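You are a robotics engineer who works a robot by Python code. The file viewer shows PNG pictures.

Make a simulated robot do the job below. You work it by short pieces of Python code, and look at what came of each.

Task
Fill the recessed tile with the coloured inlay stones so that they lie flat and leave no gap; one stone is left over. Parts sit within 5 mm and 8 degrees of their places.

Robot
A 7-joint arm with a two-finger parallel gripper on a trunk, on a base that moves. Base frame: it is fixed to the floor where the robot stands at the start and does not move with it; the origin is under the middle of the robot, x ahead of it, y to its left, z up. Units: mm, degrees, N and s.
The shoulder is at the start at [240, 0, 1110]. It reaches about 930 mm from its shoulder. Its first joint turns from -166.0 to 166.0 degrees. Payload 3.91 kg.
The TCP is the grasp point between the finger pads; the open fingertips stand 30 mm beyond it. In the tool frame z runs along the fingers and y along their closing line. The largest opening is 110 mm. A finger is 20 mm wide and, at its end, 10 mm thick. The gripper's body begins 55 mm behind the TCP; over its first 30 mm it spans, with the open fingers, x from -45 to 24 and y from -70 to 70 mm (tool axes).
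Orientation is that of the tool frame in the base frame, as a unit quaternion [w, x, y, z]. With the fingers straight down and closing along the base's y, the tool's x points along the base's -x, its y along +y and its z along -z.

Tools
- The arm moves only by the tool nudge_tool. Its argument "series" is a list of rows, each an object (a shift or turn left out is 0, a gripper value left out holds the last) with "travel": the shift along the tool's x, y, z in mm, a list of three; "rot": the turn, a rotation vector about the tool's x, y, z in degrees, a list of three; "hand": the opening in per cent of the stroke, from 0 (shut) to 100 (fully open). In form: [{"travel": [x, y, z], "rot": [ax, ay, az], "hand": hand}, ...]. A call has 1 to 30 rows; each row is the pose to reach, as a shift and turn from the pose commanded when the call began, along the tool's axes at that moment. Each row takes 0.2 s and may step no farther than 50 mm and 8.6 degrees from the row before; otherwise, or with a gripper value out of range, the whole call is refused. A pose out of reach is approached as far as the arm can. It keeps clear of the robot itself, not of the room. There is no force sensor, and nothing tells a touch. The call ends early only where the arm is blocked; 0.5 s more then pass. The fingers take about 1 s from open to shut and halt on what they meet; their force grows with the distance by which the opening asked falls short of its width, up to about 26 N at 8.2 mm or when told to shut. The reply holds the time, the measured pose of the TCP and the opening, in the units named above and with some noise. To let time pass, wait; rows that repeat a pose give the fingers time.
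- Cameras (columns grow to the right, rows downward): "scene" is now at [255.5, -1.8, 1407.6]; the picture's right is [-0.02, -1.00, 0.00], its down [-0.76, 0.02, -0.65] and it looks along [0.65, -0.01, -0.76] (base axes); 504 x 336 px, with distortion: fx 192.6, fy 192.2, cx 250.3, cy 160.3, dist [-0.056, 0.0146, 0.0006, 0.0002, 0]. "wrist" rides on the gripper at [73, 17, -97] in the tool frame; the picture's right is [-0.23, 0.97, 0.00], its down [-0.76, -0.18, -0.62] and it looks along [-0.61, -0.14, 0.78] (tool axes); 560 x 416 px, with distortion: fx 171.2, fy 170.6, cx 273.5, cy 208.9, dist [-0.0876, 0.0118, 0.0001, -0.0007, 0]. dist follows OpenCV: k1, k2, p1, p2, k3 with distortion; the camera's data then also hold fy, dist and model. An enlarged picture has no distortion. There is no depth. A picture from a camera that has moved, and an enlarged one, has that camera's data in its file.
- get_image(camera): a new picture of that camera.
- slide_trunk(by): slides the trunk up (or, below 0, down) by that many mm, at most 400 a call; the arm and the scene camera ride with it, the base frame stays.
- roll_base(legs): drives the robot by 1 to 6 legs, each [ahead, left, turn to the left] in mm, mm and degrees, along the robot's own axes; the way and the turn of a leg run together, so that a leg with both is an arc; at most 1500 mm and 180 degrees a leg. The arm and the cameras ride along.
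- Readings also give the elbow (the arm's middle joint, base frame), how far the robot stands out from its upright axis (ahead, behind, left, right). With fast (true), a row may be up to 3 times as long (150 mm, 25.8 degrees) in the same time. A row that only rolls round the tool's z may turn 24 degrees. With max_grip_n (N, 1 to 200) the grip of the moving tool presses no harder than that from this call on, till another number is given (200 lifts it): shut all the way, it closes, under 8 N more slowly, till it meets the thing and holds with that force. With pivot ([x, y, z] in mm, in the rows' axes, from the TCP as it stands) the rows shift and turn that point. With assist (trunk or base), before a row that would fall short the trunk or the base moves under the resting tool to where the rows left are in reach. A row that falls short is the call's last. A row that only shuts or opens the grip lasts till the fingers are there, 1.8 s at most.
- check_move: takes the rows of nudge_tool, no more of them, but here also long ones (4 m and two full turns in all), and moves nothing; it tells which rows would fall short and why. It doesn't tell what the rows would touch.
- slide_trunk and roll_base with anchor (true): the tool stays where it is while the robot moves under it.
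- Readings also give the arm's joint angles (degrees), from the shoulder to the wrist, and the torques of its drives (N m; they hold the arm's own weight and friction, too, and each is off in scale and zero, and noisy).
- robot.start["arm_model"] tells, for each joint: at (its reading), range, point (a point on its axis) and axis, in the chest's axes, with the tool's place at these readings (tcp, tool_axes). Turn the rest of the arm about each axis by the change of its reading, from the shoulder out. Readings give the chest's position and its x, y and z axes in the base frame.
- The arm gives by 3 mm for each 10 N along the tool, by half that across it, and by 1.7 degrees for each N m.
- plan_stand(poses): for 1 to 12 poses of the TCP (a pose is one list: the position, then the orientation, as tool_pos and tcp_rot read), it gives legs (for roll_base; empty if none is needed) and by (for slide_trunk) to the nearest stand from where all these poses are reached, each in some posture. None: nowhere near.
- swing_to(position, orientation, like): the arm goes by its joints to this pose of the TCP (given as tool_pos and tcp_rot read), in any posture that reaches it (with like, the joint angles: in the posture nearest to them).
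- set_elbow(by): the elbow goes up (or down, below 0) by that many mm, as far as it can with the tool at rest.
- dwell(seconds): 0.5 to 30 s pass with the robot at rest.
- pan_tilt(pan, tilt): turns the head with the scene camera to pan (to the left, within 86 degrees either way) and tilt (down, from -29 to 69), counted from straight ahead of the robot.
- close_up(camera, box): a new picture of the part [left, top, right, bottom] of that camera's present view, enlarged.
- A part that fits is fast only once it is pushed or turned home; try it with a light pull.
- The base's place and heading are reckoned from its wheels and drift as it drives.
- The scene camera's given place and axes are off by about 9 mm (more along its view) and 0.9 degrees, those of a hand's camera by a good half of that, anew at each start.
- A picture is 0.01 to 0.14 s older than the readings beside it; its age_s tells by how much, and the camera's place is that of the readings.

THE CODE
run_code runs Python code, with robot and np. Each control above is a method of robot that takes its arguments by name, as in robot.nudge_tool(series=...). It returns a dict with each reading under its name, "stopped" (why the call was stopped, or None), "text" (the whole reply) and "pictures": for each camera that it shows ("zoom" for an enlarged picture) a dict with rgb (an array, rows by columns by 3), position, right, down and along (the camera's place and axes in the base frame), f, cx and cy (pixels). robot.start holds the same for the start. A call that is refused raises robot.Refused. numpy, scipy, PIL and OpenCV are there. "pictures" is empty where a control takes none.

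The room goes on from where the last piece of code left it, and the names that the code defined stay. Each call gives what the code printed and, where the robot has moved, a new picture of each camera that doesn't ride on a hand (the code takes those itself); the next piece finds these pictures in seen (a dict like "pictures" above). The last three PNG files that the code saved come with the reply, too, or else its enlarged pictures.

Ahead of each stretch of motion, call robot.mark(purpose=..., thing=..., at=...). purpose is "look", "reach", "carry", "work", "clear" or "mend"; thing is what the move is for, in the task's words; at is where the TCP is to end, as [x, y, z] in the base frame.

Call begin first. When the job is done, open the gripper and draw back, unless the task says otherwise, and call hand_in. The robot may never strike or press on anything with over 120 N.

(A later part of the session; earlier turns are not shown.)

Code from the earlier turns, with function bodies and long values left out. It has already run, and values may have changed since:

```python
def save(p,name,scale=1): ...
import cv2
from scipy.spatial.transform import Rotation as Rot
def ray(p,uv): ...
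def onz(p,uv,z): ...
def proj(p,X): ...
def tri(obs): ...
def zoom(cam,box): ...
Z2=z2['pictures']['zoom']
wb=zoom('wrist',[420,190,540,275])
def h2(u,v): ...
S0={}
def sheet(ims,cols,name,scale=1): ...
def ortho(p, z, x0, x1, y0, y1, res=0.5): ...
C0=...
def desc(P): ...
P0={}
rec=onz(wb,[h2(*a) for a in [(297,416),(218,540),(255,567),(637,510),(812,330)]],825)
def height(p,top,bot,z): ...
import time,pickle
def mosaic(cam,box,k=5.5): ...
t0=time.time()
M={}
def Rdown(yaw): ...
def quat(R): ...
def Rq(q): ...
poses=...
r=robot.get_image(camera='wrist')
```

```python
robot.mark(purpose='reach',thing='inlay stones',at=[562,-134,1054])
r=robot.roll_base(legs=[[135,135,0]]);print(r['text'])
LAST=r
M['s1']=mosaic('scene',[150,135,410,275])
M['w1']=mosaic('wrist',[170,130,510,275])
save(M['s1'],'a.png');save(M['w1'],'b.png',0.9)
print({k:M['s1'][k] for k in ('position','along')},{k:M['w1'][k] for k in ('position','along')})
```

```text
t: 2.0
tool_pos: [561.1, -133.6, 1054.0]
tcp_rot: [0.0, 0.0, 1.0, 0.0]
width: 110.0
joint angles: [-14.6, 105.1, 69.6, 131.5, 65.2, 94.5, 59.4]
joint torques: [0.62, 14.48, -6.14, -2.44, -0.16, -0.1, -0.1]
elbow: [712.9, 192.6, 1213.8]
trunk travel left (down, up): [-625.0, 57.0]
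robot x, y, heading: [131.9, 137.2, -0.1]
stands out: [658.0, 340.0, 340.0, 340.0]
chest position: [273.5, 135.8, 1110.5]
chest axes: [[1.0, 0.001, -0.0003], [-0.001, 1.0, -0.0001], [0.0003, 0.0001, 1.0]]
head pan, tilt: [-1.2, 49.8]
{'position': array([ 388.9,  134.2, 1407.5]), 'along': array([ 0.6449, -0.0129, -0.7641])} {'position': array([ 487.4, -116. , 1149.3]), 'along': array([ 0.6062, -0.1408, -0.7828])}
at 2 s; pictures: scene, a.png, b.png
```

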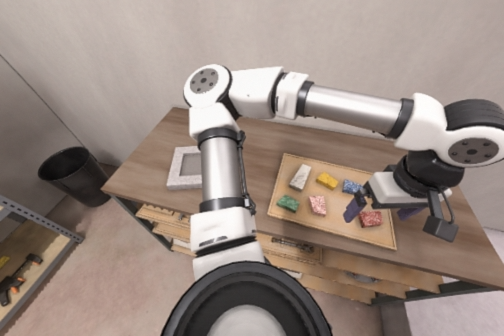

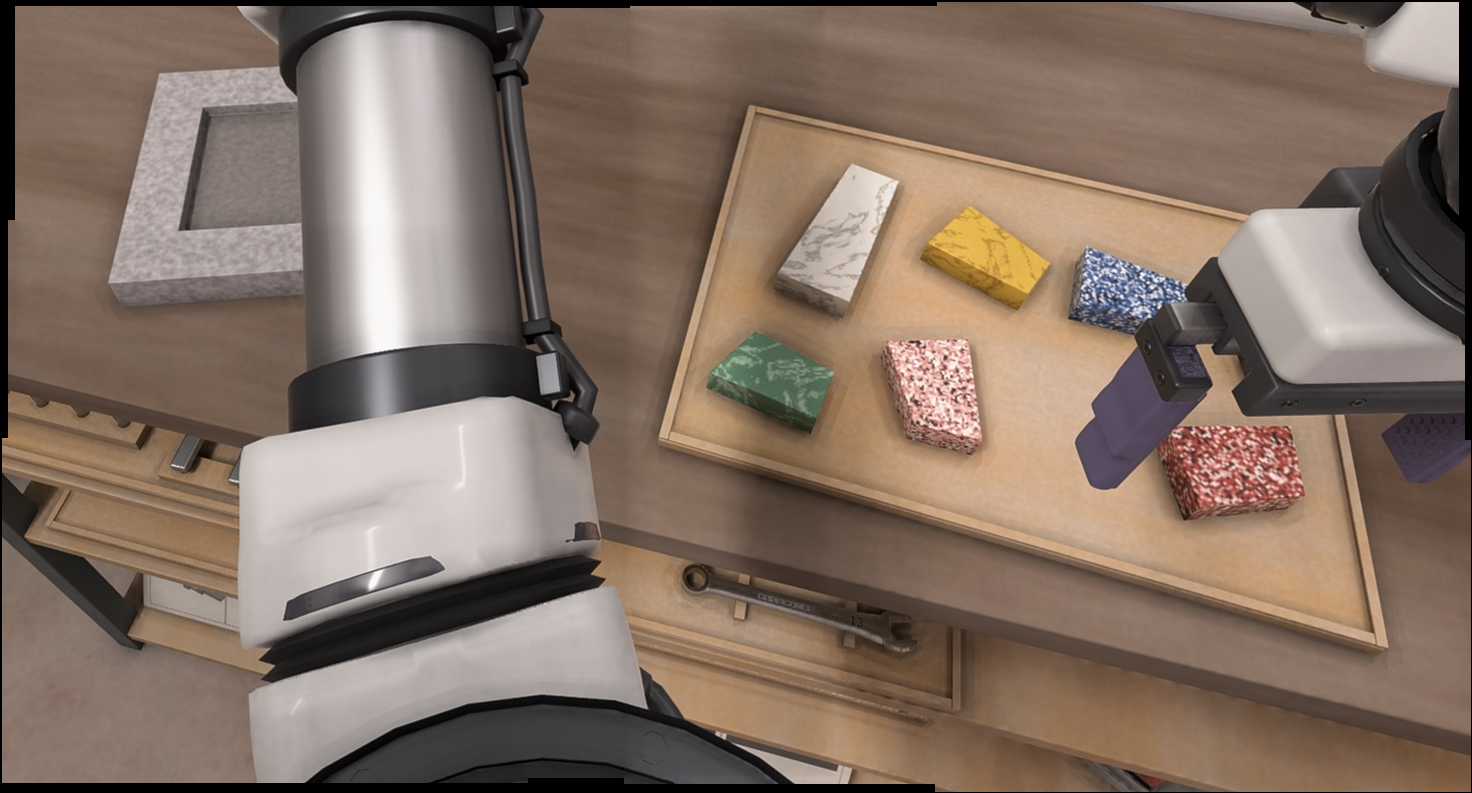

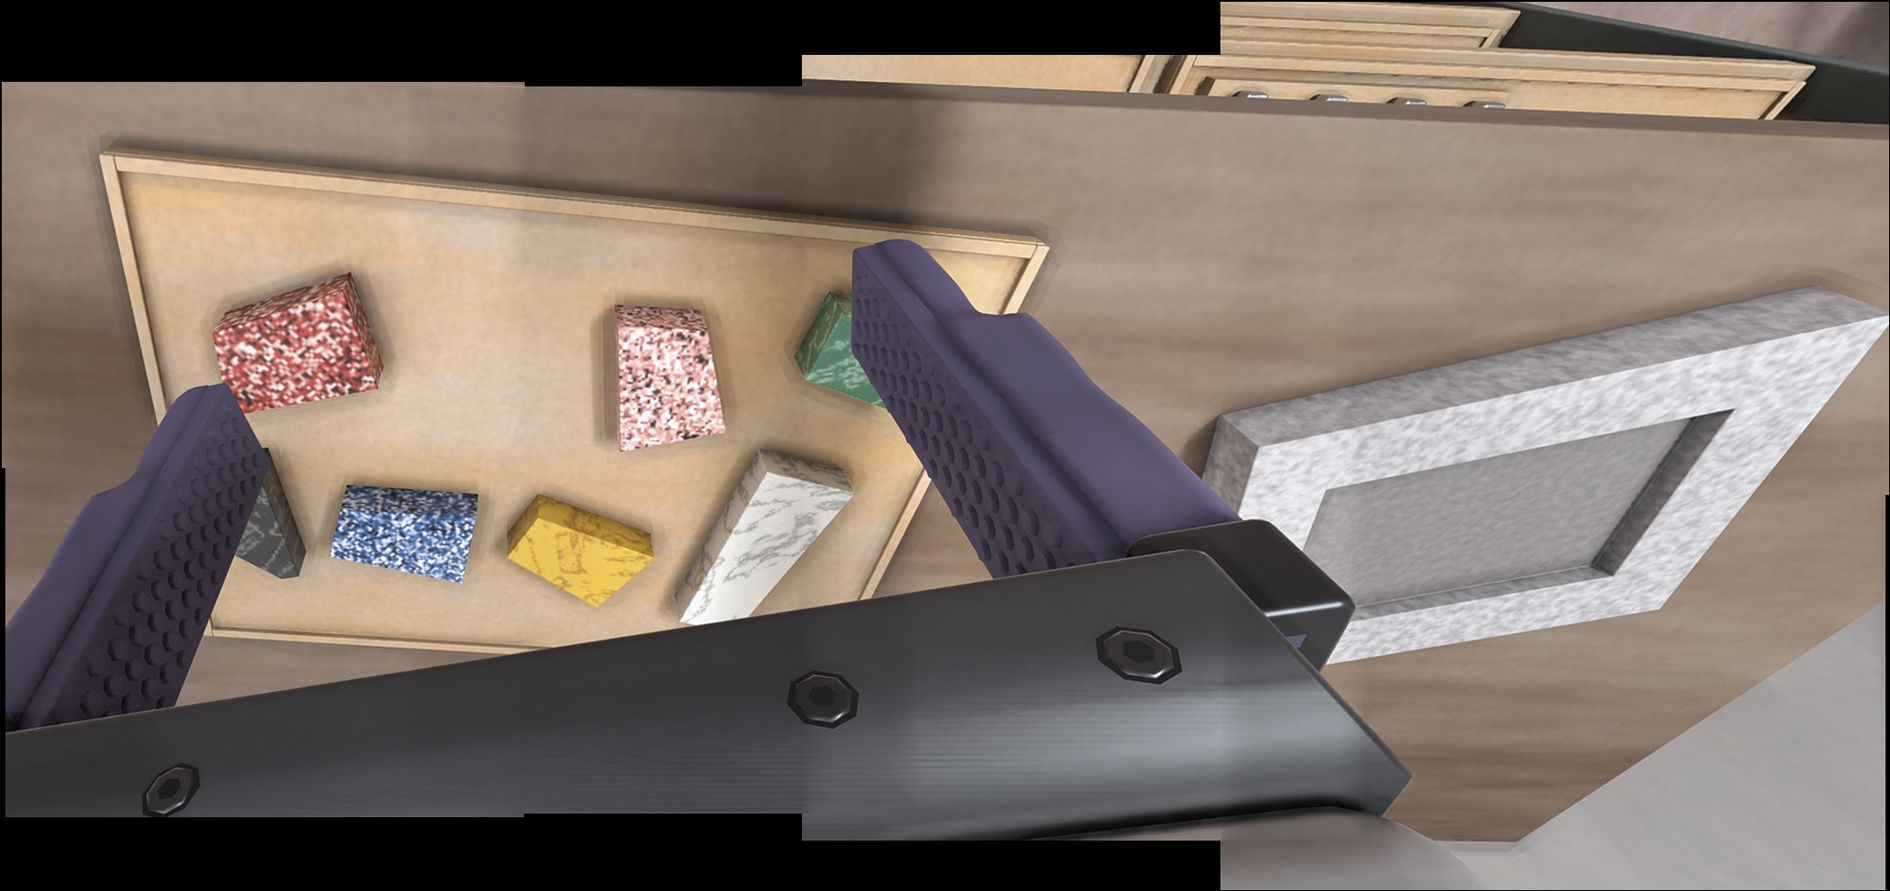

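```python
lib=r'''
from scipy.optimize import least_squares
from scipy.ndimage import map_coordinates, gaussian_filter1d
NAMES=['white','yellow','blue','dark','pink','red','green']
def rot2(a):
    a=np.radians(a);return np.array([[np.cos(a),-np.sin(a)],[np.sin(a),np.cos(a)]])
def rv(v): return Rot.from_rotvec(np.radians(v)).as_matrix()
def camof(G,vn):
    p=M[vn];R=np.c_[p['right'],p['down'],p['along']]
    U,_,Vt=np.linalg.svd(R);R=U@Vt
    m=G['m_'+p['cam']];d=G['v_'+vn]
    o=np.array(p['position'])+R@m[:3]+d[:3];R=rv(d[3:])@R@rv(m[3:6])
    if p.get('stand',1)==0:
        s=G['stand0'];Q=rv([0,0,s[2]]);o=Q@o+[s[0],s[1],0];R=Q@R
    return dict(position=o,right=R[:,0],down=R[:,1],along=R[:,2],f=p['f']*(1+m[6]/100),cx=p['cx'],cy=p['cy'],rgb=p['rgb'])
def at(P,z): return np.c_[P,np.full(len(P),z)]
def tile2w(G,ab):
    t=G['tile'];return (np.atleast_2d(ab)@rot2(t[2]-90).T)+t[:2]
def w2tile(G,xy):
    t=G['tile'];return (np.atleast_2d(xy)[:,:2]-t[:2])@rot2(t[2]-90)
def recess(G):
    W,H,ca,cb=G['rec'];return np.array([[0,0],[0,H],[W-ca,H],[W,H-cb],[W,0]])
def outer(G):
    W,H=G['rec'][:2];l,r,n,f=G['rim'];return np.array([[-l,-n],[-l,H+f],[W+r,H+f],[W+r,-n]])
def trayc(G):
    t=G['tray'];return np.array([[-1,-1],[-1,1],[1,1],[1,-1]])*t[3:5]/2@rot2(t[2]-90).T+t[:2]
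def stone3(G,n,state):
    # state: None = on the tray as at the start; else the name of a 6-vector [x,y,z of bottom,rx,ry,yaw]
    P=G['p_'+n].reshape(-1,2);th=G['z'][0]-G['z'][1]
    if state is None: return at(P,G['z'][0]),at(P,G['z'][1])
    s=G[state];L=P-P.mean(0);R=rv([s[3],s[4],0])@rv([0,0,s[5]])
    return at(L,th)@R.T+s[:3],at(L,0)@R.T+s[:3]
def points(G,vn):
    z=G['z'];D={}
    st=M[vn].get('state',{})
    for n in NAMES:
        D[n+'_t'],D[n+'_b']=stone3(G,n,st.get(n))
    r=tile2w(G,recess(G));o=tile2w(G,outer(G))
    D['rec_t']=at(r,z[2]);D['rec_b']=at(r,z[3]);D['out_t']=at(o,z[2]);D['out_b']=at(o,z[4]);D['tray_t']=at(trayc(G),z[5])
    return D
PRI={}
def solve(G,free,pobs,eobs,loss='soft_l1',extra=None,verbose=True):
    sz=[len(G[k]) for k in free];ix=np.cumsum([0]+sz)
    views=sorted(set(list(pobs)+list(eobs)))
    def un(x):
        H=dict(G)
        for k,a,b in zip(free,ix,ix[1:]): H[k]=x[a:b]
        return H
    def vres(H,vn):
        out=[]
        c=camof(H,vn);D=points(H,vn)
        keys=list(D);off=dict(zip(keys,np.cumsum([0]+[len(D[k]) for k in keys])))
        U=proj(c,np.vstack([D[k] for k in keys]))
        if pobs.get(vn):
            o=pobs[vn];I=[off[k]+i for k,i,_,_ in o]
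            out.append(((U[I]-np.array([a[2] for a in o]))/np.array([a[3] for a in o])[:,None]).ravel())
        if eobs.get(vn):
            o=eobs[vn];A=U[[off[a[0]]+a[1] for a in o]];B=U[[off[a[2]]+a[3] for a in o]];Q=np.array([a[4] for a in o])
            e=B-A;e/=np.linalg.norm(e,axis=1,keepdims=True);d=Q-A
            out.append((e[:,0]*d[:,1]-e[:,1]*d[:,0])/np.array([a[5] for a in o]))
        r=np.concatenate(out) if out else np.zeros(0)
        return np.sign(r)*np.sqrt(4*np.log1p(r*r/4))
    def pres(H):
        out=[(H[k]-PRI[k][0])/PRI[k][1] for k in free if k in PRI]
        if extra: out.append(np.atleast_1d(extra(H)))
        return np.concatenate(out) if out else np.zeros(0)
    def res(x):
        H=un(x);return np.concatenate([vres(H,v) for v in views]+[pres(H)])
    def uses(k,v):
        if k.startswith('v_'): return k=='v_'+v
        if k.startswith('s_'): return k in M[v].get('state',{}).values()
        if k.startswith('m_'): return k=='m_'+M[v]['cam']
        return True
    def jac(x):
        H=un(x);base=[vres(H,v) for v in views];pb=pres(H);oo=np.cumsum([0]+[len(b) for b in base])
        J=np.zeros((oo[-1]+len(pb),len(x)))
        for k,a,b in zip(free,ix,ix[1:]):
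            for j in range(a,b):
                y=x.copy();y[j]+=1e-4;H2=un(y)
                for q,v in enumerate(views):
                    if uses(k,v): J[oo[q]:oo[q+1],j]=(vres(H2,v)-base[q])/1e-4
                J[oo[-1]:,j]=(pres(H2)-pb)/1e-4
        return J
    x0=np.concatenate([G[k] for k in free]).astype(float)
    s=least_squares(res,x0,jac=jac,method='trf',x_scale='jac',max_nfev=25,ftol=1e-5)
    H=un(s.x)
    cov=np.linalg.pinv(s.jac.T@s.jac);sd=np.sqrt(np.diag(cov))
    SD={k:sd[a:b] for k,a,b in zip(free,ix,ix[1:])}
    if verbose: print('rms',{v:(round(float(np.sqrt(np.mean(vres(H,v)**2))),2),len(vres(H,v))) for v in views if len(vres(H,v))})
    return H,SD
'''
exec(lib)
M['s0']['stand']=0;M['w0']['stand']=0
raw={'s0':"""white t0 722 147 t1 762 160 t2 701 256 t3 641 235 b2 699 270 b3 641 252
yellow t0 822 180 t1 882 228 t2 854 251 t3 777 213 b2 854 266 b3 777 227
blue t0 919 213 t1 1014 246 b2 994 295 b3 898 273
dark t0 1041 236 t1 1054 236 t2 1098 267 t3 1116 317 t4 1053 313 b4 1047 330 b3 1108 336
pink t0 728 286 t1 800 285 b2 794 379 b3 738 367
red t0 961 353 t1 1068 353 b2 1062 420 b3 968 430
green t0 615 280 t1 677 311 t2 655 345 b2 655 362
tray t1 645 102 t2 1127 202 t3 1124 527
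out t0 48 241 t1 112 72 b0 64 265
rec t0 115 198 t1 148 101 t4 339 186""",
'w0':"""red t1 143 368 t0 289 347 b3 275 244 b2 147 275
dark b3 76 391 b4 151 387
tray t3 74 152 t0 930 225
out t0 1716 287 b0 1633 250 t1 1463 529 t3 1102 395 b3 1058 356
rec t4 1158 429 t3 1100 522 t2 1128 544 t1 1421 502 t0 1555 363 b1 1399 490""",
's1':"""white t0 853 164 t1 899 181 t2 850 303 t3 779 273 b2 842 318 b3 775 288
yellow t0 970 207 t1 1050 263 t2 1027 292 t3 927 244 b2 1017 309 b3 921 259
blue t0 1087 247 b3 1068 317
pink t0 887 341 t1 968 339 b2 973 454 b3 906 437
green t0 757 332 t1 835 373 t2 815 418 t3 710 372 b2 810 433 b3 707 387
red t1 1292 426 b3 1185 520
tray t1 750 105 t0 659 440 t3 1388 648
out t0 108 283 t1 159 73 b0 125 306
rec t0 178 230 t1 203 107""",
'w1':"""red t0 378 390 b3 351 273
pink t1 621 451 t0 725 432 b2 616 305 b3 701 309
blue t1 331 556 t0 462 583 b2 347 485 b3 478 494
yellow t0 598 606 t1 508 559 b2 539 495 b3 649 529 t3 654 556
white t1 682 623 b2 760 449 t2 766 472 b3 849 469 t3 853 493
tray t3 100 155 t0 1049 246
out t3 1258 447 b3 1220 415 b0 1815 285 t1 1660 609
rec t4 1325 490 t0 1736 408 t1 1613 574 b1 1591 565"""}
def parse(txt,scale=1,sig=1.5):
    o=[]
    for l in txt.strip().split('\n'):
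        w_=l.split()
        for i in range(1,len(w_),3): o.append((w_[0]+'_'+w_[i][0],int(w_[i][1]),(np.array([float(w_[i+1]),float(w_[i+2])])+.5)/scale-.5,sig))
    return o
pobs={v:parse(t,0.9 if v=='w1' else 1) for v,t in raw.items()}
G={'m_scene':np.zeros(7),'m_wrist':np.zeros(7),'stand0':np.zeros(3),'tile':np.array([808,387,3.]),'rec':np.array([169,113,25,28.]),'rim':np.array([40,40,40,40.]),
'tray':np.array([725,-160,-15.5,380,280.]),'z':np.array([825,805,830,820,800,810.])}
for n in NAMES: G['p_'+n]=P0[n][:,:2].ravel().copy()
PRI['m_scene']=(np.zeros(7),np.array([6,6,9,.6,.6,.6,.05]));PRI['m_wrist']=(np.zeros(7),np.array([3.5,3.5,5,.4,.4,.4,.05]));PRI['stand0']=(np.zeros(3),np.array([3,3,.3]))
def addview(v):
    G['v_'+v]=np.zeros(6);PRI['v_'+v]=(np.zeros(6),np.array([.5,.5,.5,.1,.1,.1]))
for v in M: addview(v)
PRI['rim']=(np.full(4,40.),np.full(4,10.))
G,SD=solve(G,list(G),pobs,{})
np.set_printoptions(suppress=True,precision=2,linewidth=170)
def show(keys):
    for k in keys: print(k,G[k],'+-',SD.get(k))
show(['m_scene','m_wrist','stand0','tile','rec','rim','tray','z'])
for n in NAMES: print(n,*desc(G['p_'+n].reshape(-1,2)))
```

```text
rms {'s0': (0.58, 88), 's1': (0.47, 68), 'w0': (0.52, 38), 'w1': (0.69, 60)}
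m_scene [-0.17 -2.16  7.67  0.72 -0.05  0.03  0.  ] +- [4.06 3.77 5.21 0.23 0.26 0.26 0.05]
m_wrist [-0.34 -0.72 -2.23  0.07  0.22  0.04 -0.  ] +- [3.16 3.11 4.49 0.18 0.23 0.26 0.05]
stand0 [-1.06 -0.18  0.15] +- [1.97 2.06 0.1 ]
tile [825.04 394.11   3.65] +- [7.02 7.48 0.37]
rec [172.36 116.84  25.64  32.44] +- [2.49 1.86 1.02 1.61]
rim [39.24 39.06 39.65 39.03] +- [0.76 0.8  0.8  1.13]
tray [ 749.02 -163.45  -18.55  400.91  290.58] +- [5.72 3.97 0.33 5.48 4.26]
z [824.34 805.02 822.11 811.46 793.11 805.46] +- [6.64 6.86 6.9  7.08 7.23 6.85]
white L [33.5, 114.2, 48.5, 114.4] ang [98.8, 88.8, 89.9, 82.5] A 4661 c [816.9, -65.3]
yellow L [62.9, 32.7, 67.6, 48.6] ang [89.2, 95.9, 97.9, 77.0] A 2625 c [795.1, -160.6]
blue L [72.6, 35.1, 70.2, 48.1] ang [85.9, 89.6, 100.9, 83.5] A 2952 c [761.1, -247.6]
dark L [9.7, 38.7, 47.5, 41.7, 73.1] ang [96.7, 128.5, 140.3, 84.1, 90.3] A 2486 c [735.4, -324.5]
pink L [50.9, 68.3, 39.3, 56.7] ang [86.8, 81.6, 82.2, 109.4] A 2771 c [697.0, -98.1]
red L [72.8, 43.5, 63.4, 49.4] ang [90.2, 76.8, 109.6, 83.4] A 3096 c [643.7, -261.6]
green L [52.9, 34.1, 68.0, 43.0] ang [106.4, 94.3, 91.9, 67.4] A 2247 c [706.7, -2.4]
at 2 s; pictures: none, as the robot has not moved
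```

```python
lib2=r'''
p=M['w1']
BODY=(np.array([(-900,880),(0,732),(1185,547),(1210,552),(1414,776),(1385,815),(1500,900),(2500,1500),(-900,1500)])/0.9-[p['cx'],p['cy']])/p['f']
def occmask(p):
    h,w=p['rgb'].shape[:2];m=np.zeros((h,w),np.uint8)
    if p['cam']=='wrist':
        cv2.fillPoly(m,[np.round(BODY*p['f']+[p['cx'],p['cy']]).astype(np.int32)],1)
        a=cv2.GaussianBlur(p['rgb'],(0,0),1.5).astype(int)
        pur=((a[...,2]-a[...,1]>10)&(a[...,0]-a[...,1]>1)&(a[...,1]<140)).astype(np.uint8)
        pur=cv2.morphologyEx(pur,cv2.MORPH_OPEN,np.ones((13,13),np.uint8))
        m|=pur
    for poly in p.get('occ',[]): cv2.fillPoly(m,[np.array(poly,np.int32)],1)
    m|=(~p['valid']).astype(np.uint8)
    return cv2.dilate(m,np.ones((15,15),np.uint8))>0
def planes(T,B):
    n=len(T);up=np.cross(T[2]-T[0],T[1]-T[0]);up/=np.linalg.norm(up);up*=np.sign(up[2])
    N=[up,-up];d=[up@T[0],-up@B[0]];c=T.mean(0)
    for i in range(n):
        k=np.cross(T[(i+1)%n]-T[i],up);k/=np.linalg.norm(k);k*=np.sign(k@(T[i]-c));N.append(k);d.append(k@T[i])
    return np.array(N),np.array(d)
def hits(o,X,N,d,shrink=0.05):
    D=X-o;den=D@N.T;num=(d-shrink)-N@o
    with np.errstate(divide='ignore',invalid='ignore'): t=num/den
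    t0=np.max(np.where(den<0,t,-np.inf),1);t1=np.min(np.where(den>0,t,np.inf),1)
    return (t0<t1)&(t0<1)&(t1>0)
def visible(G,vn,c,D,X,own):
    o=c['position'];ok=np.ones(len(X),bool)
    for n in NAMES:
        N,d=planes(D[n+'_t'],D[n+'_b'])
        ok&=~hits(o,X,N,d,0.05 if n==own else -0.3)
    zt=G['z'][2]
    if own=='out':
        N,d=planes(D['out_t'],D['out_b']);ok&=~hits(o,X,N,d)
    elif own!='tray':
        low=X[:,2]<zt-0.01
        Y=o+(X-o)*((zt-o[2])/(X[:,2:3]-o[2]))
        N,d=planes(D['rec_t'],D['rec_b']);inrec=np.all(Y@N[2:].T<d[2:]-0.05,1)
        N,d=planes(D['out_t'],D['out_b']);inout=np.all(X@N[2:].T<d[2:],1)
        ok&=~(low&inout&~inrec)
    return ok
def edgelist(G,vn,only=None):
    c=camof(G,vn);D=points(G,vn);E=[]
    for ob in NAMES+['rec','out','tray']:
        if only is not None and ob not in only: continue
        T=D[ob+'_t'];n=len(T)
        if ob=='tray':
            E+=[(ob,ob+'_t',i,ob+'_t',(i+1)%n,'sil') for i in range(n)];continue
        N,d=planes(T,D[ob+'_b']);face=(N[2:]@c['position']-d[2:])>0
        if ob=='rec': face=~face
        for i in range(n):
            j=(i+1)%n
            E.append((ob,ob+'_t',i,ob+'_t',j,'in' if face[i] else 'sil'))
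            if face[i]: E.append((ob,ob+'_b',i,ob+'_b',j,'bot'))
            if face[i]!=face[i-1] and ob!='rec': E.append((ob,ob+'_t',i,ob+'_b',i,'sil'))
    return c,D,E
SPECK=('blue','pink','red')
def measure(G,vn,r=4,only=None,seg=28,skip=()):
    p=M[vn]
    if 'mask' not in p: p['mask']=occmask(p)
    img=p['rgb'].astype(np.float32);h,w=img.shape[:2]
    c,D,E=edgelist(G,vn,only);out=[]
    ts=np.arange(-r-4,r+4.01,0.25)
    for ob,ka,i,kb,j,kind in E:
        if kind=='in' and ob in SPECK: continue
        if (ka,i,kb,j) in skip or ob=='tray': continue
        A,B=D[ka][i],D[kb][j]
        if min((A-c['position'])@c['along'],(B-c['position'])@c['along'])<20: continue
        a,b=proj(c,[A,B]);L=np.linalg.norm(b-a)
        if L<12: continue
        n=int(min(L,3000));s=np.linspace(0,1,n);X=A+s[:,None]*(B-A);U=proj(c,X)
        ok=(U[:,0]>r+5)&(U[:,0]<w-r-6)&(U[:,1]>r+5)&(U[:,1]<h-r-6)
        ok&=(np.linalg.norm(U-a,axis=1)>3)&(np.linalg.norm(U-b,axis=1)>3)
        if not ok.any(): continue
        ok[ok]&=~p['mask'][U[ok,1].astype(int),U[ok,0].astype(int)]
        ok&=visible(G,vn,c,D,X,ob)
        e=(b-a)/L;nn=np.array([-e[1],e[0]])
        if ka[-1]==kb[-1]:
            oth=ka[:-1]+('b' if ka[-1]=='t' else 't');gap=abs((proj(c,(D[oth][i]+D[oth][j])/2)[0]-a)@nn)
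            if kind!='sil' and gap<r+2: continue
        I=np.where(ok)[0]
        for run in np.split(I,np.where(np.diff(I)>1)[0]+1):
            if len(run)<8: continue
            for part in np.array_split(run,min(6,max(1,int(round(len(run)/seg))))):
                Q=U[part][:,None,:]+ts[None,:,None]*nn
                pr=cv2.remap(img,Q[...,0].astype(np.float32),Q[...,1].astype(np.float32),cv2.INTER_LINEAR)
                g=gaussian_filter1d(pr,3.2,axis=1,order=1)*4
                gm=np.linalg.norm(g.mean(0),axis=1)
                if ob in SPECK:
                    sg=np.sign((proj(c,(D[ob+'_t'].mean(0)+D[ob+'_b'].mean(0))/2)[0]-a)@nn)
                    bg=pr[:,:8].mean(1) if sg>0 else pr[:,-8:].mean(1)
                    dd=np.linalg.norm(pr-bg[:,None,:],axis=2).mean(0)
                    gm=np.maximum(sg*gaussian_filter1d(dd,3.2,order=1)*4,0)
                win=np.abs(ts)<=r;sc=np.where(win,gm*np.exp(-0.5*(ts/(1.2*r))**2),0);k=int(np.argmax(sc))
                while 0<k<len(ts)-1 and max(gm[k-1],gm[k+1])>gm[k]: k+=1 if gm[k+1]>gm[k-1] else -1
                if abs(ts[k])>r or gm[k]<4: continue
                t=ts[k]+0.25*0.5*(gm[k-1]-gm[k+1])/(gm[k-1]-2*gm[k]+gm[k+1]-1e-9)
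                sig=0.4+3/gm[k]+(0.3 if len(part)<15 else 0)+(0.3 if kind=='bot' and ob in('rec','out') else 0)
                out.append((ka,i,kb,j,U[part].mean(0)+t*nn,sig))
    return out
def overlay(G,vn,eo=None,box=None,scale=2,only=None,around=None,pad=30):
    c,D,E=edgelist(G,vn,only);im=M[vn]['rgb']
    if around is not None:
        U=proj(c,np.vstack([D[k+s] for k in around for s in('_t','_b')]));box=[*(U.min(0)-pad),*(U.max(0)+pad)]
    if box is None: box=[0,0,im.shape[1],im.shape[0]]
    box=[int(max(0,box[0])),int(max(0,box[1])),int(min(im.shape[1],box[2])),int(min(im.shape[0],box[3]))]
    im=cv2.resize(im[box[1]:box[3],box[0]:box[2]],None,fx=scale,fy=scale,interpolation=cv2.INTER_CUBIC).copy()
    T=lambda u:tuple(np.clip(np.round(((np.array(u)-box[:2]+.5)*scale-.5)*16),-1e6,1e6).astype(int).tolist())
    for ob,ka,i,kb,j,kind in E:
        X=D[ka][i]+np.linspace(0,1,41)[:,None]*(D[kb][j]-D[ka][i])
        if ((X-c['position'])@c['along']).min()<20: continue
        ok=visible(G,vn,c,D,X,ob);U=proj(c,X)
        for q in range(0,40):
            if ok[q] and ok[q+1] and q%4 in(0,3): cv2.line(im,T(U[q]),T(U[q+1]),(0,255,255),1,cv2.LINE_AA,4)
    for o in (eo or []): cv2.circle(im,T(o[4]),32,(255,0,255),-1,cv2.LINE_AA,4)
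    return im
'''
exec(lib2)
M['s0']['occ']=[[(303,0),(560,0),(612,100),(597,180),(620,425),(670,500),(660,580),(310,580),(365,470),(366,200),(305,110)]]
M['s1']['occ']=[[(238,0),(545,0),(527,75),(560,330),(600,400),(650,790),(240,790),(240,440),(303,360),(297,80)],[(1073,440),(1140,330),(1185,290),(1240,210),(1470,100),(1470,490),(1380,440),(1240,418),(1205,395),(1110,492)]]
for v in('w0','w1'):
    p=M[v];M[v]['occ']=[(np.array([(1125,545),(1250,518),(1275,525),(1357,600),(1325,670)])/0.9-[M['w1']['cx'],M['w1']['cy']])/M['w1']['f']*p['f']+[p['cx'],p['cy']]]
pobs={v:[(a,b,c,2.5 if not a.startswith('tray') else 1.2) for a,b,c,_ in o] for v,o in pobs.items()}
for r_ in (4,3):
    eobs={v:measure(G,v,r_) for v in M}
    G,SD=solve(G,list(G),pobs,eobs)
show(['m_scene','m_wrist','stand0','tile','rec','rim','tray','z'])
for n in NAMES: print(n,*desc(G['p_'+n].reshape(-1,2)))
save(overlay(G,'w1',eobs['w1'],around=NAMES,scale=1.8),'a.png')
save(overlay(G,'s1',eobs['s1'],around=NAMES,scale=2.2),'b.png')
save(overlay(G,'s0',eobs['s0'],around=NAMES,scale=2.4),'c.png')
```

```text
rms {'s0': (0.66, 222), 's1': (0.5, 172), 'w0': (0.8, 138), 'w1': (0.76, 238)}
rms {'s0': (0.59, 221), 's1': (0.44, 176), 'w0': (0.56, 137), 'w1': (0.64, 240)}
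m_scene [-1.23 -1.97  8.19  0.73  0.05  0.   -0.01] +- [3.91 3.32 5.09 0.11 0.22 0.25 0.05]
m_wrist [-0.57 -0.45 -2.3   0.09  0.31  0.06 -0.01] +- [3.14 3.05 4.48 0.09 0.2  0.25 0.05]
stand0 [-0.68 -0.02  0.11] +- [1.9  1.98 0.09]
tile [823.5  392.63   3.54] +- [6.51 6.97 0.32]
rec [171.91 116.31  25.45  31.76] +- [2.28 1.56 1.36 2.17]
rim [39.45 39.49 39.41 39.58] +- [0.53 0.54 0.53 0.55]
tray [ 748.5  -163.23  -18.59  400.34  289.85] +- [5.37 3.79 0.32 5.31 3.96]
z [824.83 804.37 824.13 812.86 795.34 806.57] +- [6.47 6.69 6.51 6.63 6.82 6.69]
white L [34.7, 114.0, 48.7, 114.8] ang [97.0, 90.0, 89.9, 83.0] A 4753 c [817.2, -65.2]
yellow L [64.1, 32.8, 69.3, 48.7] ang [89.2, 97.0, 96.5, 77.3] A 2690 c [795.5, -161.0]
blue L [73.1, 34.8, 69.9, 48.4] ang [85.3, 89.3, 101.8, 83.6] A 2953 c [761.2, -247.7]
dark L [10.0, 38.0, 47.9, 40.9, 74.0] ang [90.3, 134.4, 140.3, 84.1, 91.0] A 2469 c [735.5, -324.6]
pink L [50.8, 68.5, 39.2, 56.1] ang [87.0, 81.2, 81.4, 110.4] A 2749 c [697.0, -98.1]
red L [72.5, 43.3, 63.1, 48.8] ang [91.0, 76.0, 110.1, 82.9] A 3052 c [643.8, -261.4]
green L [53.2, 34.7, 68.7, 43.1] ang [105.4, 96.2, 89.7, 68.7] A 2296 c [707.1, -2.0]
at 2 s; pictures: a.png, b.png, c.png
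```

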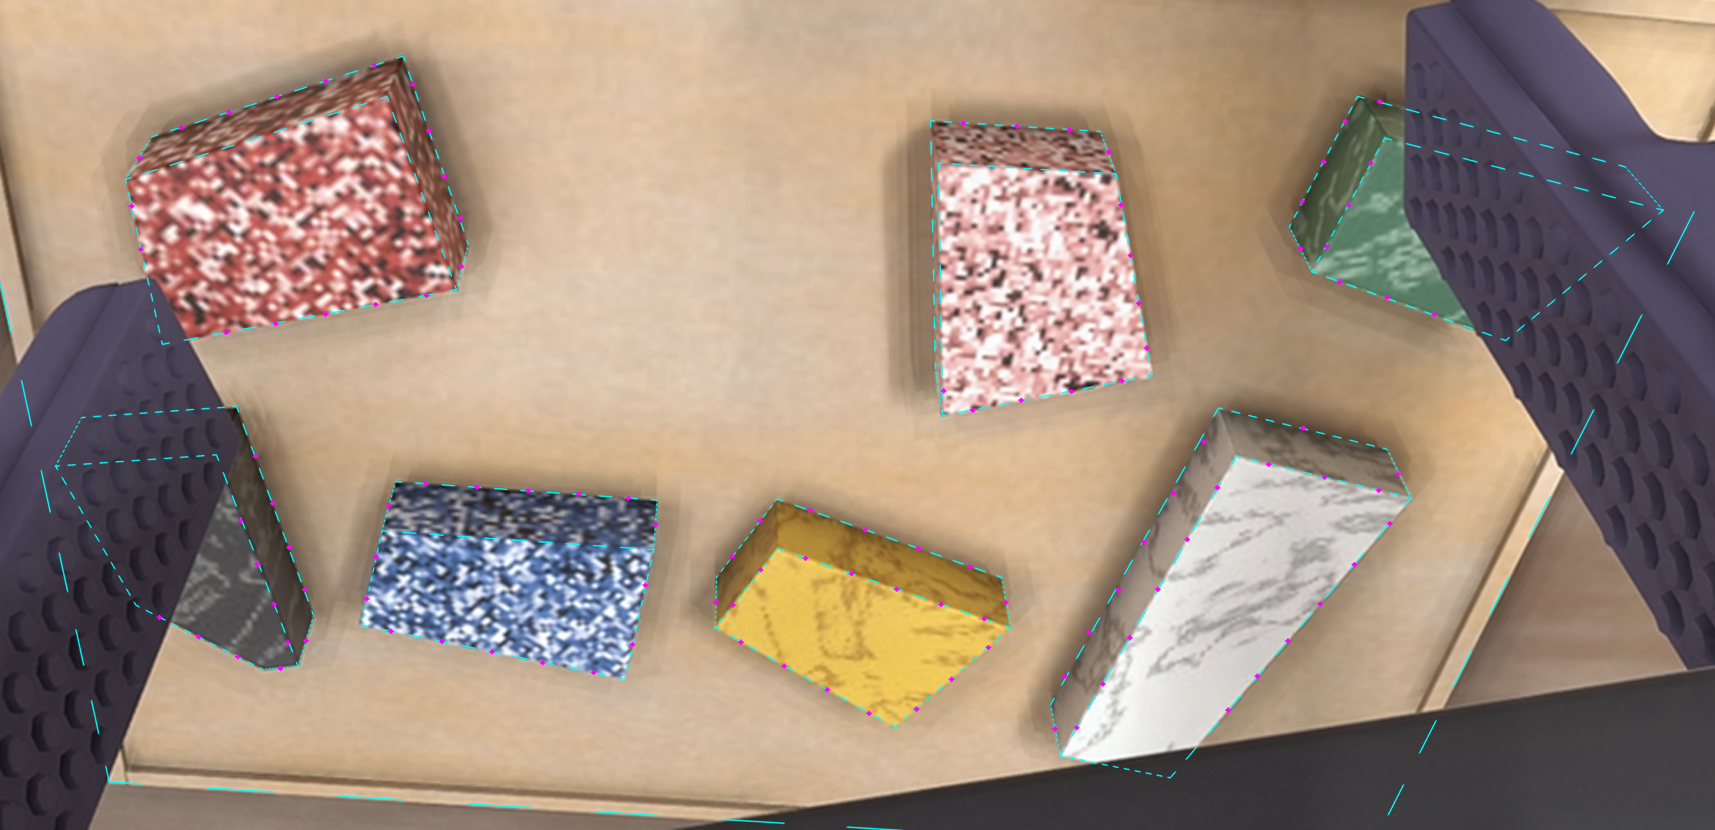

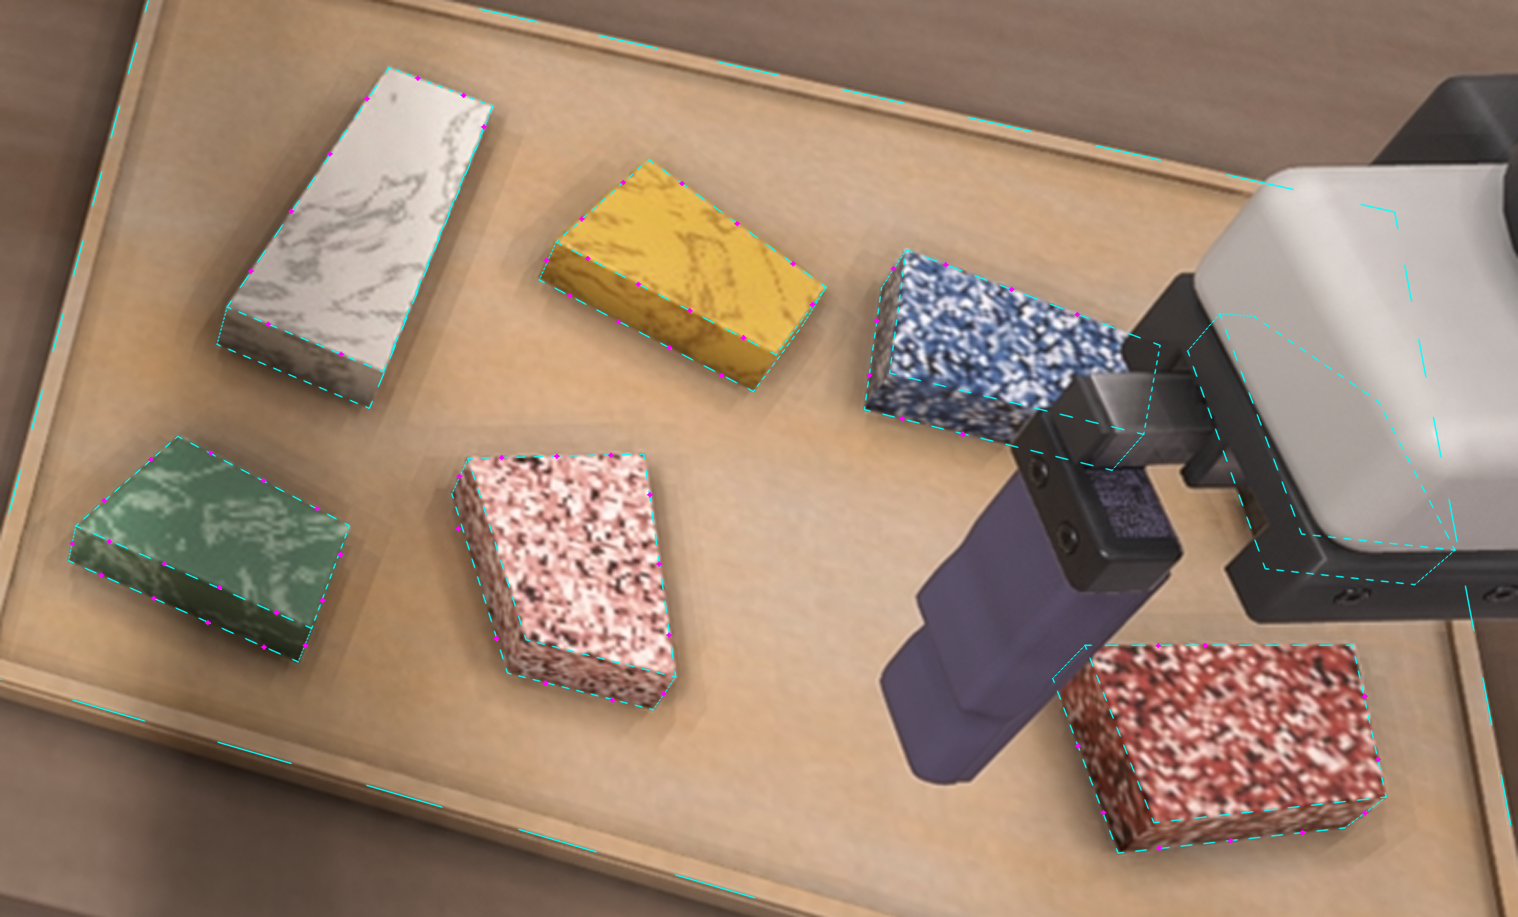

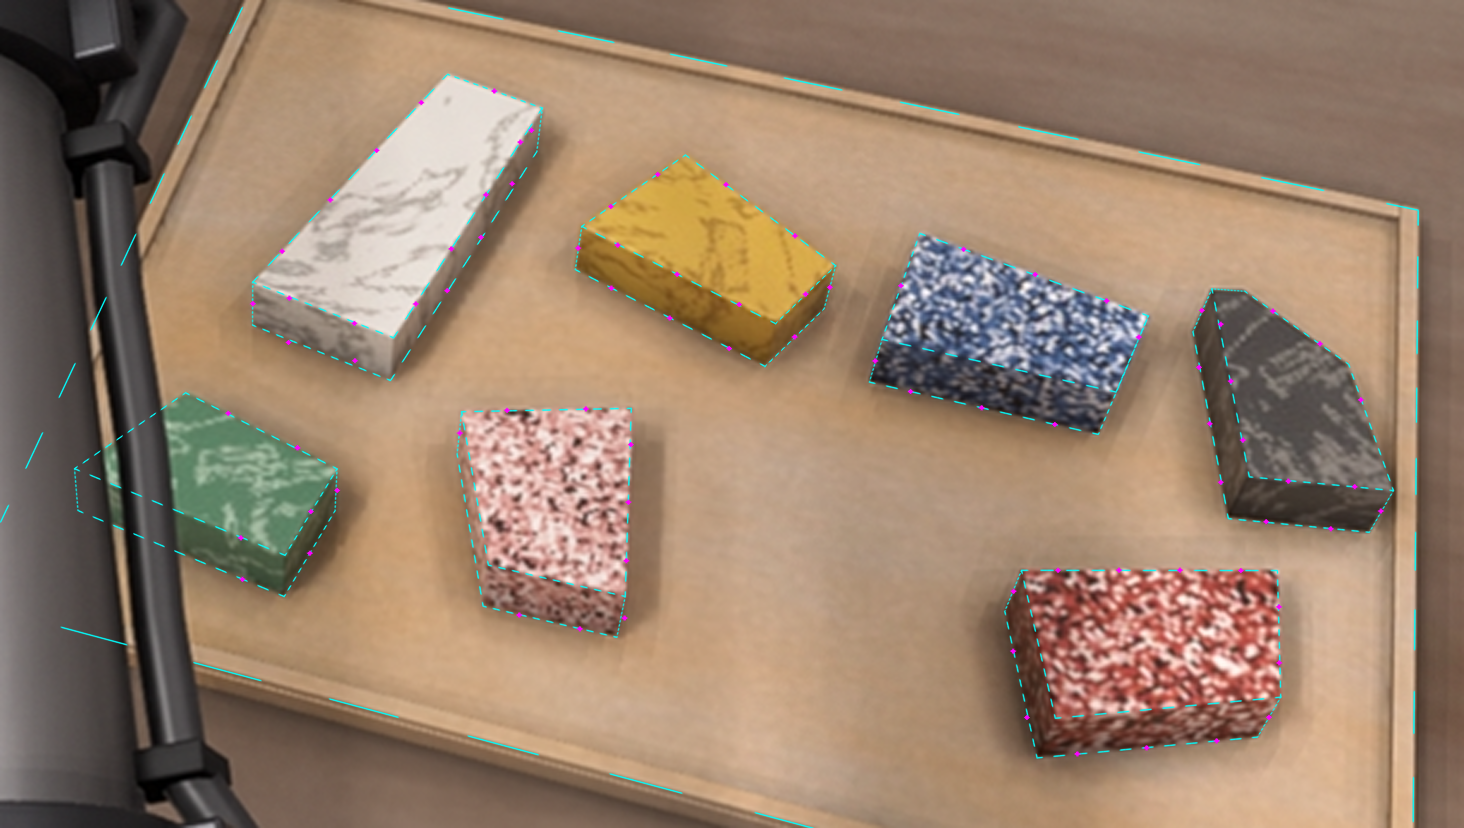

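```python
def cen(P):
    P=np.array(P)[:,:2];Q=np.roll(P,-1,0);c=P[:,0]*Q[:,1]-P[:,1]*Q[:,0];return ((P+Q)*c[:,None]).sum(0)/(3*c.sum())
def poly(G,n): return G['p_'+n].reshape(-1,2)
def placed(G,n,s): P=poly(G,n);return (P-P.mean(0))@rot2(s[2]).T+s[:2]
USE=['white','green','dark','blue','yellow','red']
# contacts: (stone,edge) with (stone or wall, edge)
CON=[('white',1,'rec',0),('white',2,'rec',1),('white',0,'rec',4),('green',1,'rec',3),('green',2,'rec',4),('dark',1,'rec',2),('dark',2,'rec',3),('dark',0,'rec',1),
('blue',3,'rec',1),('yellow',1,'rec',1),('red',2,'rec',4),('yellow',0,'white',3),('red',3,'white',3),('yellow',3,'red',0),('blue',2,'yellow',2),('blue',0,'dark',4),('dark',3,'green',0),('red',1,'green',3),('blue',1,'red',0),('blue',1,'green',0)]
def gaps(PL):
    out=[]
    for a,i,b,j in CON:
        A=PL[a];B=PL[b];e=B[(j+1)%len(B)]-B[j];e=e/np.linalg.norm(e);nn=np.array([-e[1],e[0]])*(-1 if b=='rec' else 1)
        a0,a1=A[i],A[(i+1)%len(A)];t0,t1=(a0-B[j])@e,(a1-B[j])@e;L=np.linalg.norm(B[(j+1)%len(B)]-B[j])
        ends=[a0+(a1-a0)*(np.clip(t,0,L)-t0)/(t1-t0) for t in (t0,t1)]
        out.append([(q-B[j])@nn for q in ends])
    return np.array(out)
def layout(G):
    init={'white':(1,90,(21,58)),'green':(2,180,(140,20)),'dark':(2,-90,(152,86)),'blue':(3,0,(111,80)),'yellow':(1,0,(68,82)),'red':(2,180,(75,23))}
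    x0=[]
    for n in USE:
        i,a,c=init[n];P=poly(G,n);e=P[(i+1)%len(P)]-P[i];x0+=[*c,(a-np.degrees(np.arctan2(e[1],e[0]))+180)%360-180]
    wall=np.array([c[2]=='rec' for c in CON])
    def f(x):
        PL={n:placed(G,n,x[3*k:3*k+3]) for k,n in enumerate(USE)};PL['rec']=recess(G)
        return (gaps(PL)-np.where(wall,x[-2],x[-1])[:,None]).ravel()
    s=least_squares(f,x0+[1,2]);return {n:s.x[3*k:3*k+3] for k,n in enumerate(USE)},s.x[-2:],s.fun
LAY,gp,fn=layout(G);print(LAY,gp,np.abs(fn).max(),fn.std())
PL={n:placed(G,n,LAY[n]) for n in USE};PL['rec']=recess(G)
for c,g in zip(CON,gaps(PL)): print(c,g)
COL=dict(white=(235,235,230),green=(60,150,90),dark=(80,80,80),blue=(70,100,190),yellow=(225,175,40),red=(190,60,60))
def drawlay(PL,extra=(),k=4):
    im=np.full((160*k,215*k,3),170,np.uint8);T=lambda P:np.round(np.c_[(P[:,0]+22)*k,(138-P[:,1])*k]*16).astype(np.int32)
    cv2.fillPoly(im,[T(PL['rec'])],(10,10,10),cv2.LINE_AA,4)
    for n in PL:
        if n!='rec': cv2.fillPoly(im,[T(PL[n])],COL[n],cv2.LINE_AA,4)
    for P in extra: cv2.polylines(im,[T(P)],True,(255,0,255),1,cv2.LINE_AA,4)
    return im
save(drawlay(PL),'a.png')
p=M['w1']
save(p['rgb'][230:640,900:1330],'b.png',2.5);save(p['rgb'][400:810,0:380],'c.png',2.5)
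R1=Rq(LAST['tcp_rot']);Rc=np.c_[p['right'],p['down'],p['along']]
print(R1.T@(p['position']-LAST['tool_pos']),R1.T@Rc)
for x in(10,-10):
    for y in (55,-55): print(x,y,proj(p,np.array(LAST['tool_pos'])+R1@[x,y,30]))
```

```text
{'white': array([ 22.09,  58.15, -61.01]), 'green': array([140.25,  20.  , 118.  ]), 'dark': array([150.61,  78.93,  92.32]), 'blue': array([110.64,  79.41,  24.59]), 'yellow': array([  67.96,   81.87, -136.38]), 'red': array([74.33, 23.47, 84.72])} [1.24 1.62] 0.653996663783436 0.18439462466974765
('white', 1, 'rec', 0) [1.18 1.28]
('white', 2, 'rec', 1) [1.13 1.22]
('white', 0, 'rec', 4) [1.16 1.19]
('green', 1, 'rec', 3) [1.36 1.15]
('green', 2, 'rec', 4) [1.3  1.27]
('dark', 1, 'rec', 2) [1.33 0.59]
('dark', 2, 'rec', 3) [1.48 1.39]
('dark', 0, 'rec', 1) [0.9 1.7]
('blue', 3, 'rec', 1) [1.24 1.38]
('yellow', 1, 'rec', 1) [1.27 1.36]
('red', 2, 'rec', 4) [1.05 1.37]
('yellow', 0, 'white', 3) [1.54 1.65]
('red', 3, 'white', 3) [1.51 1.76]
('yellow', 3, 'red', 0) [1.68 1.68]
('blue', 2, 'yellow', 2) [1.53 1.66]
('blue', 0, 'dark', 4) [1.59 1.62]
('dark', 3, 'green', 0) [1.49 1.5 ]
('red', 1, 'green', 3) [1.93 1.34]
('blue', 1, 'red', 0) [1.68 1.38]
('blue', 1, 'green', 0) [1.79 1.75]
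[ 73.7  17.6 -95.3] [[-0.23 -0.76 -0.61]
 [ 0.97 -0.18 -0.14]
 [-0.   -0.62  0.78]]
10 55 [[944.12 284.74]]
10 -55 [[236.49 433.38]]
-10 55 [[943.11 403.63]]
-10 -55 [[289.52 529.37]]
at 2 s; pictures: a.png, b.png, c.png
```

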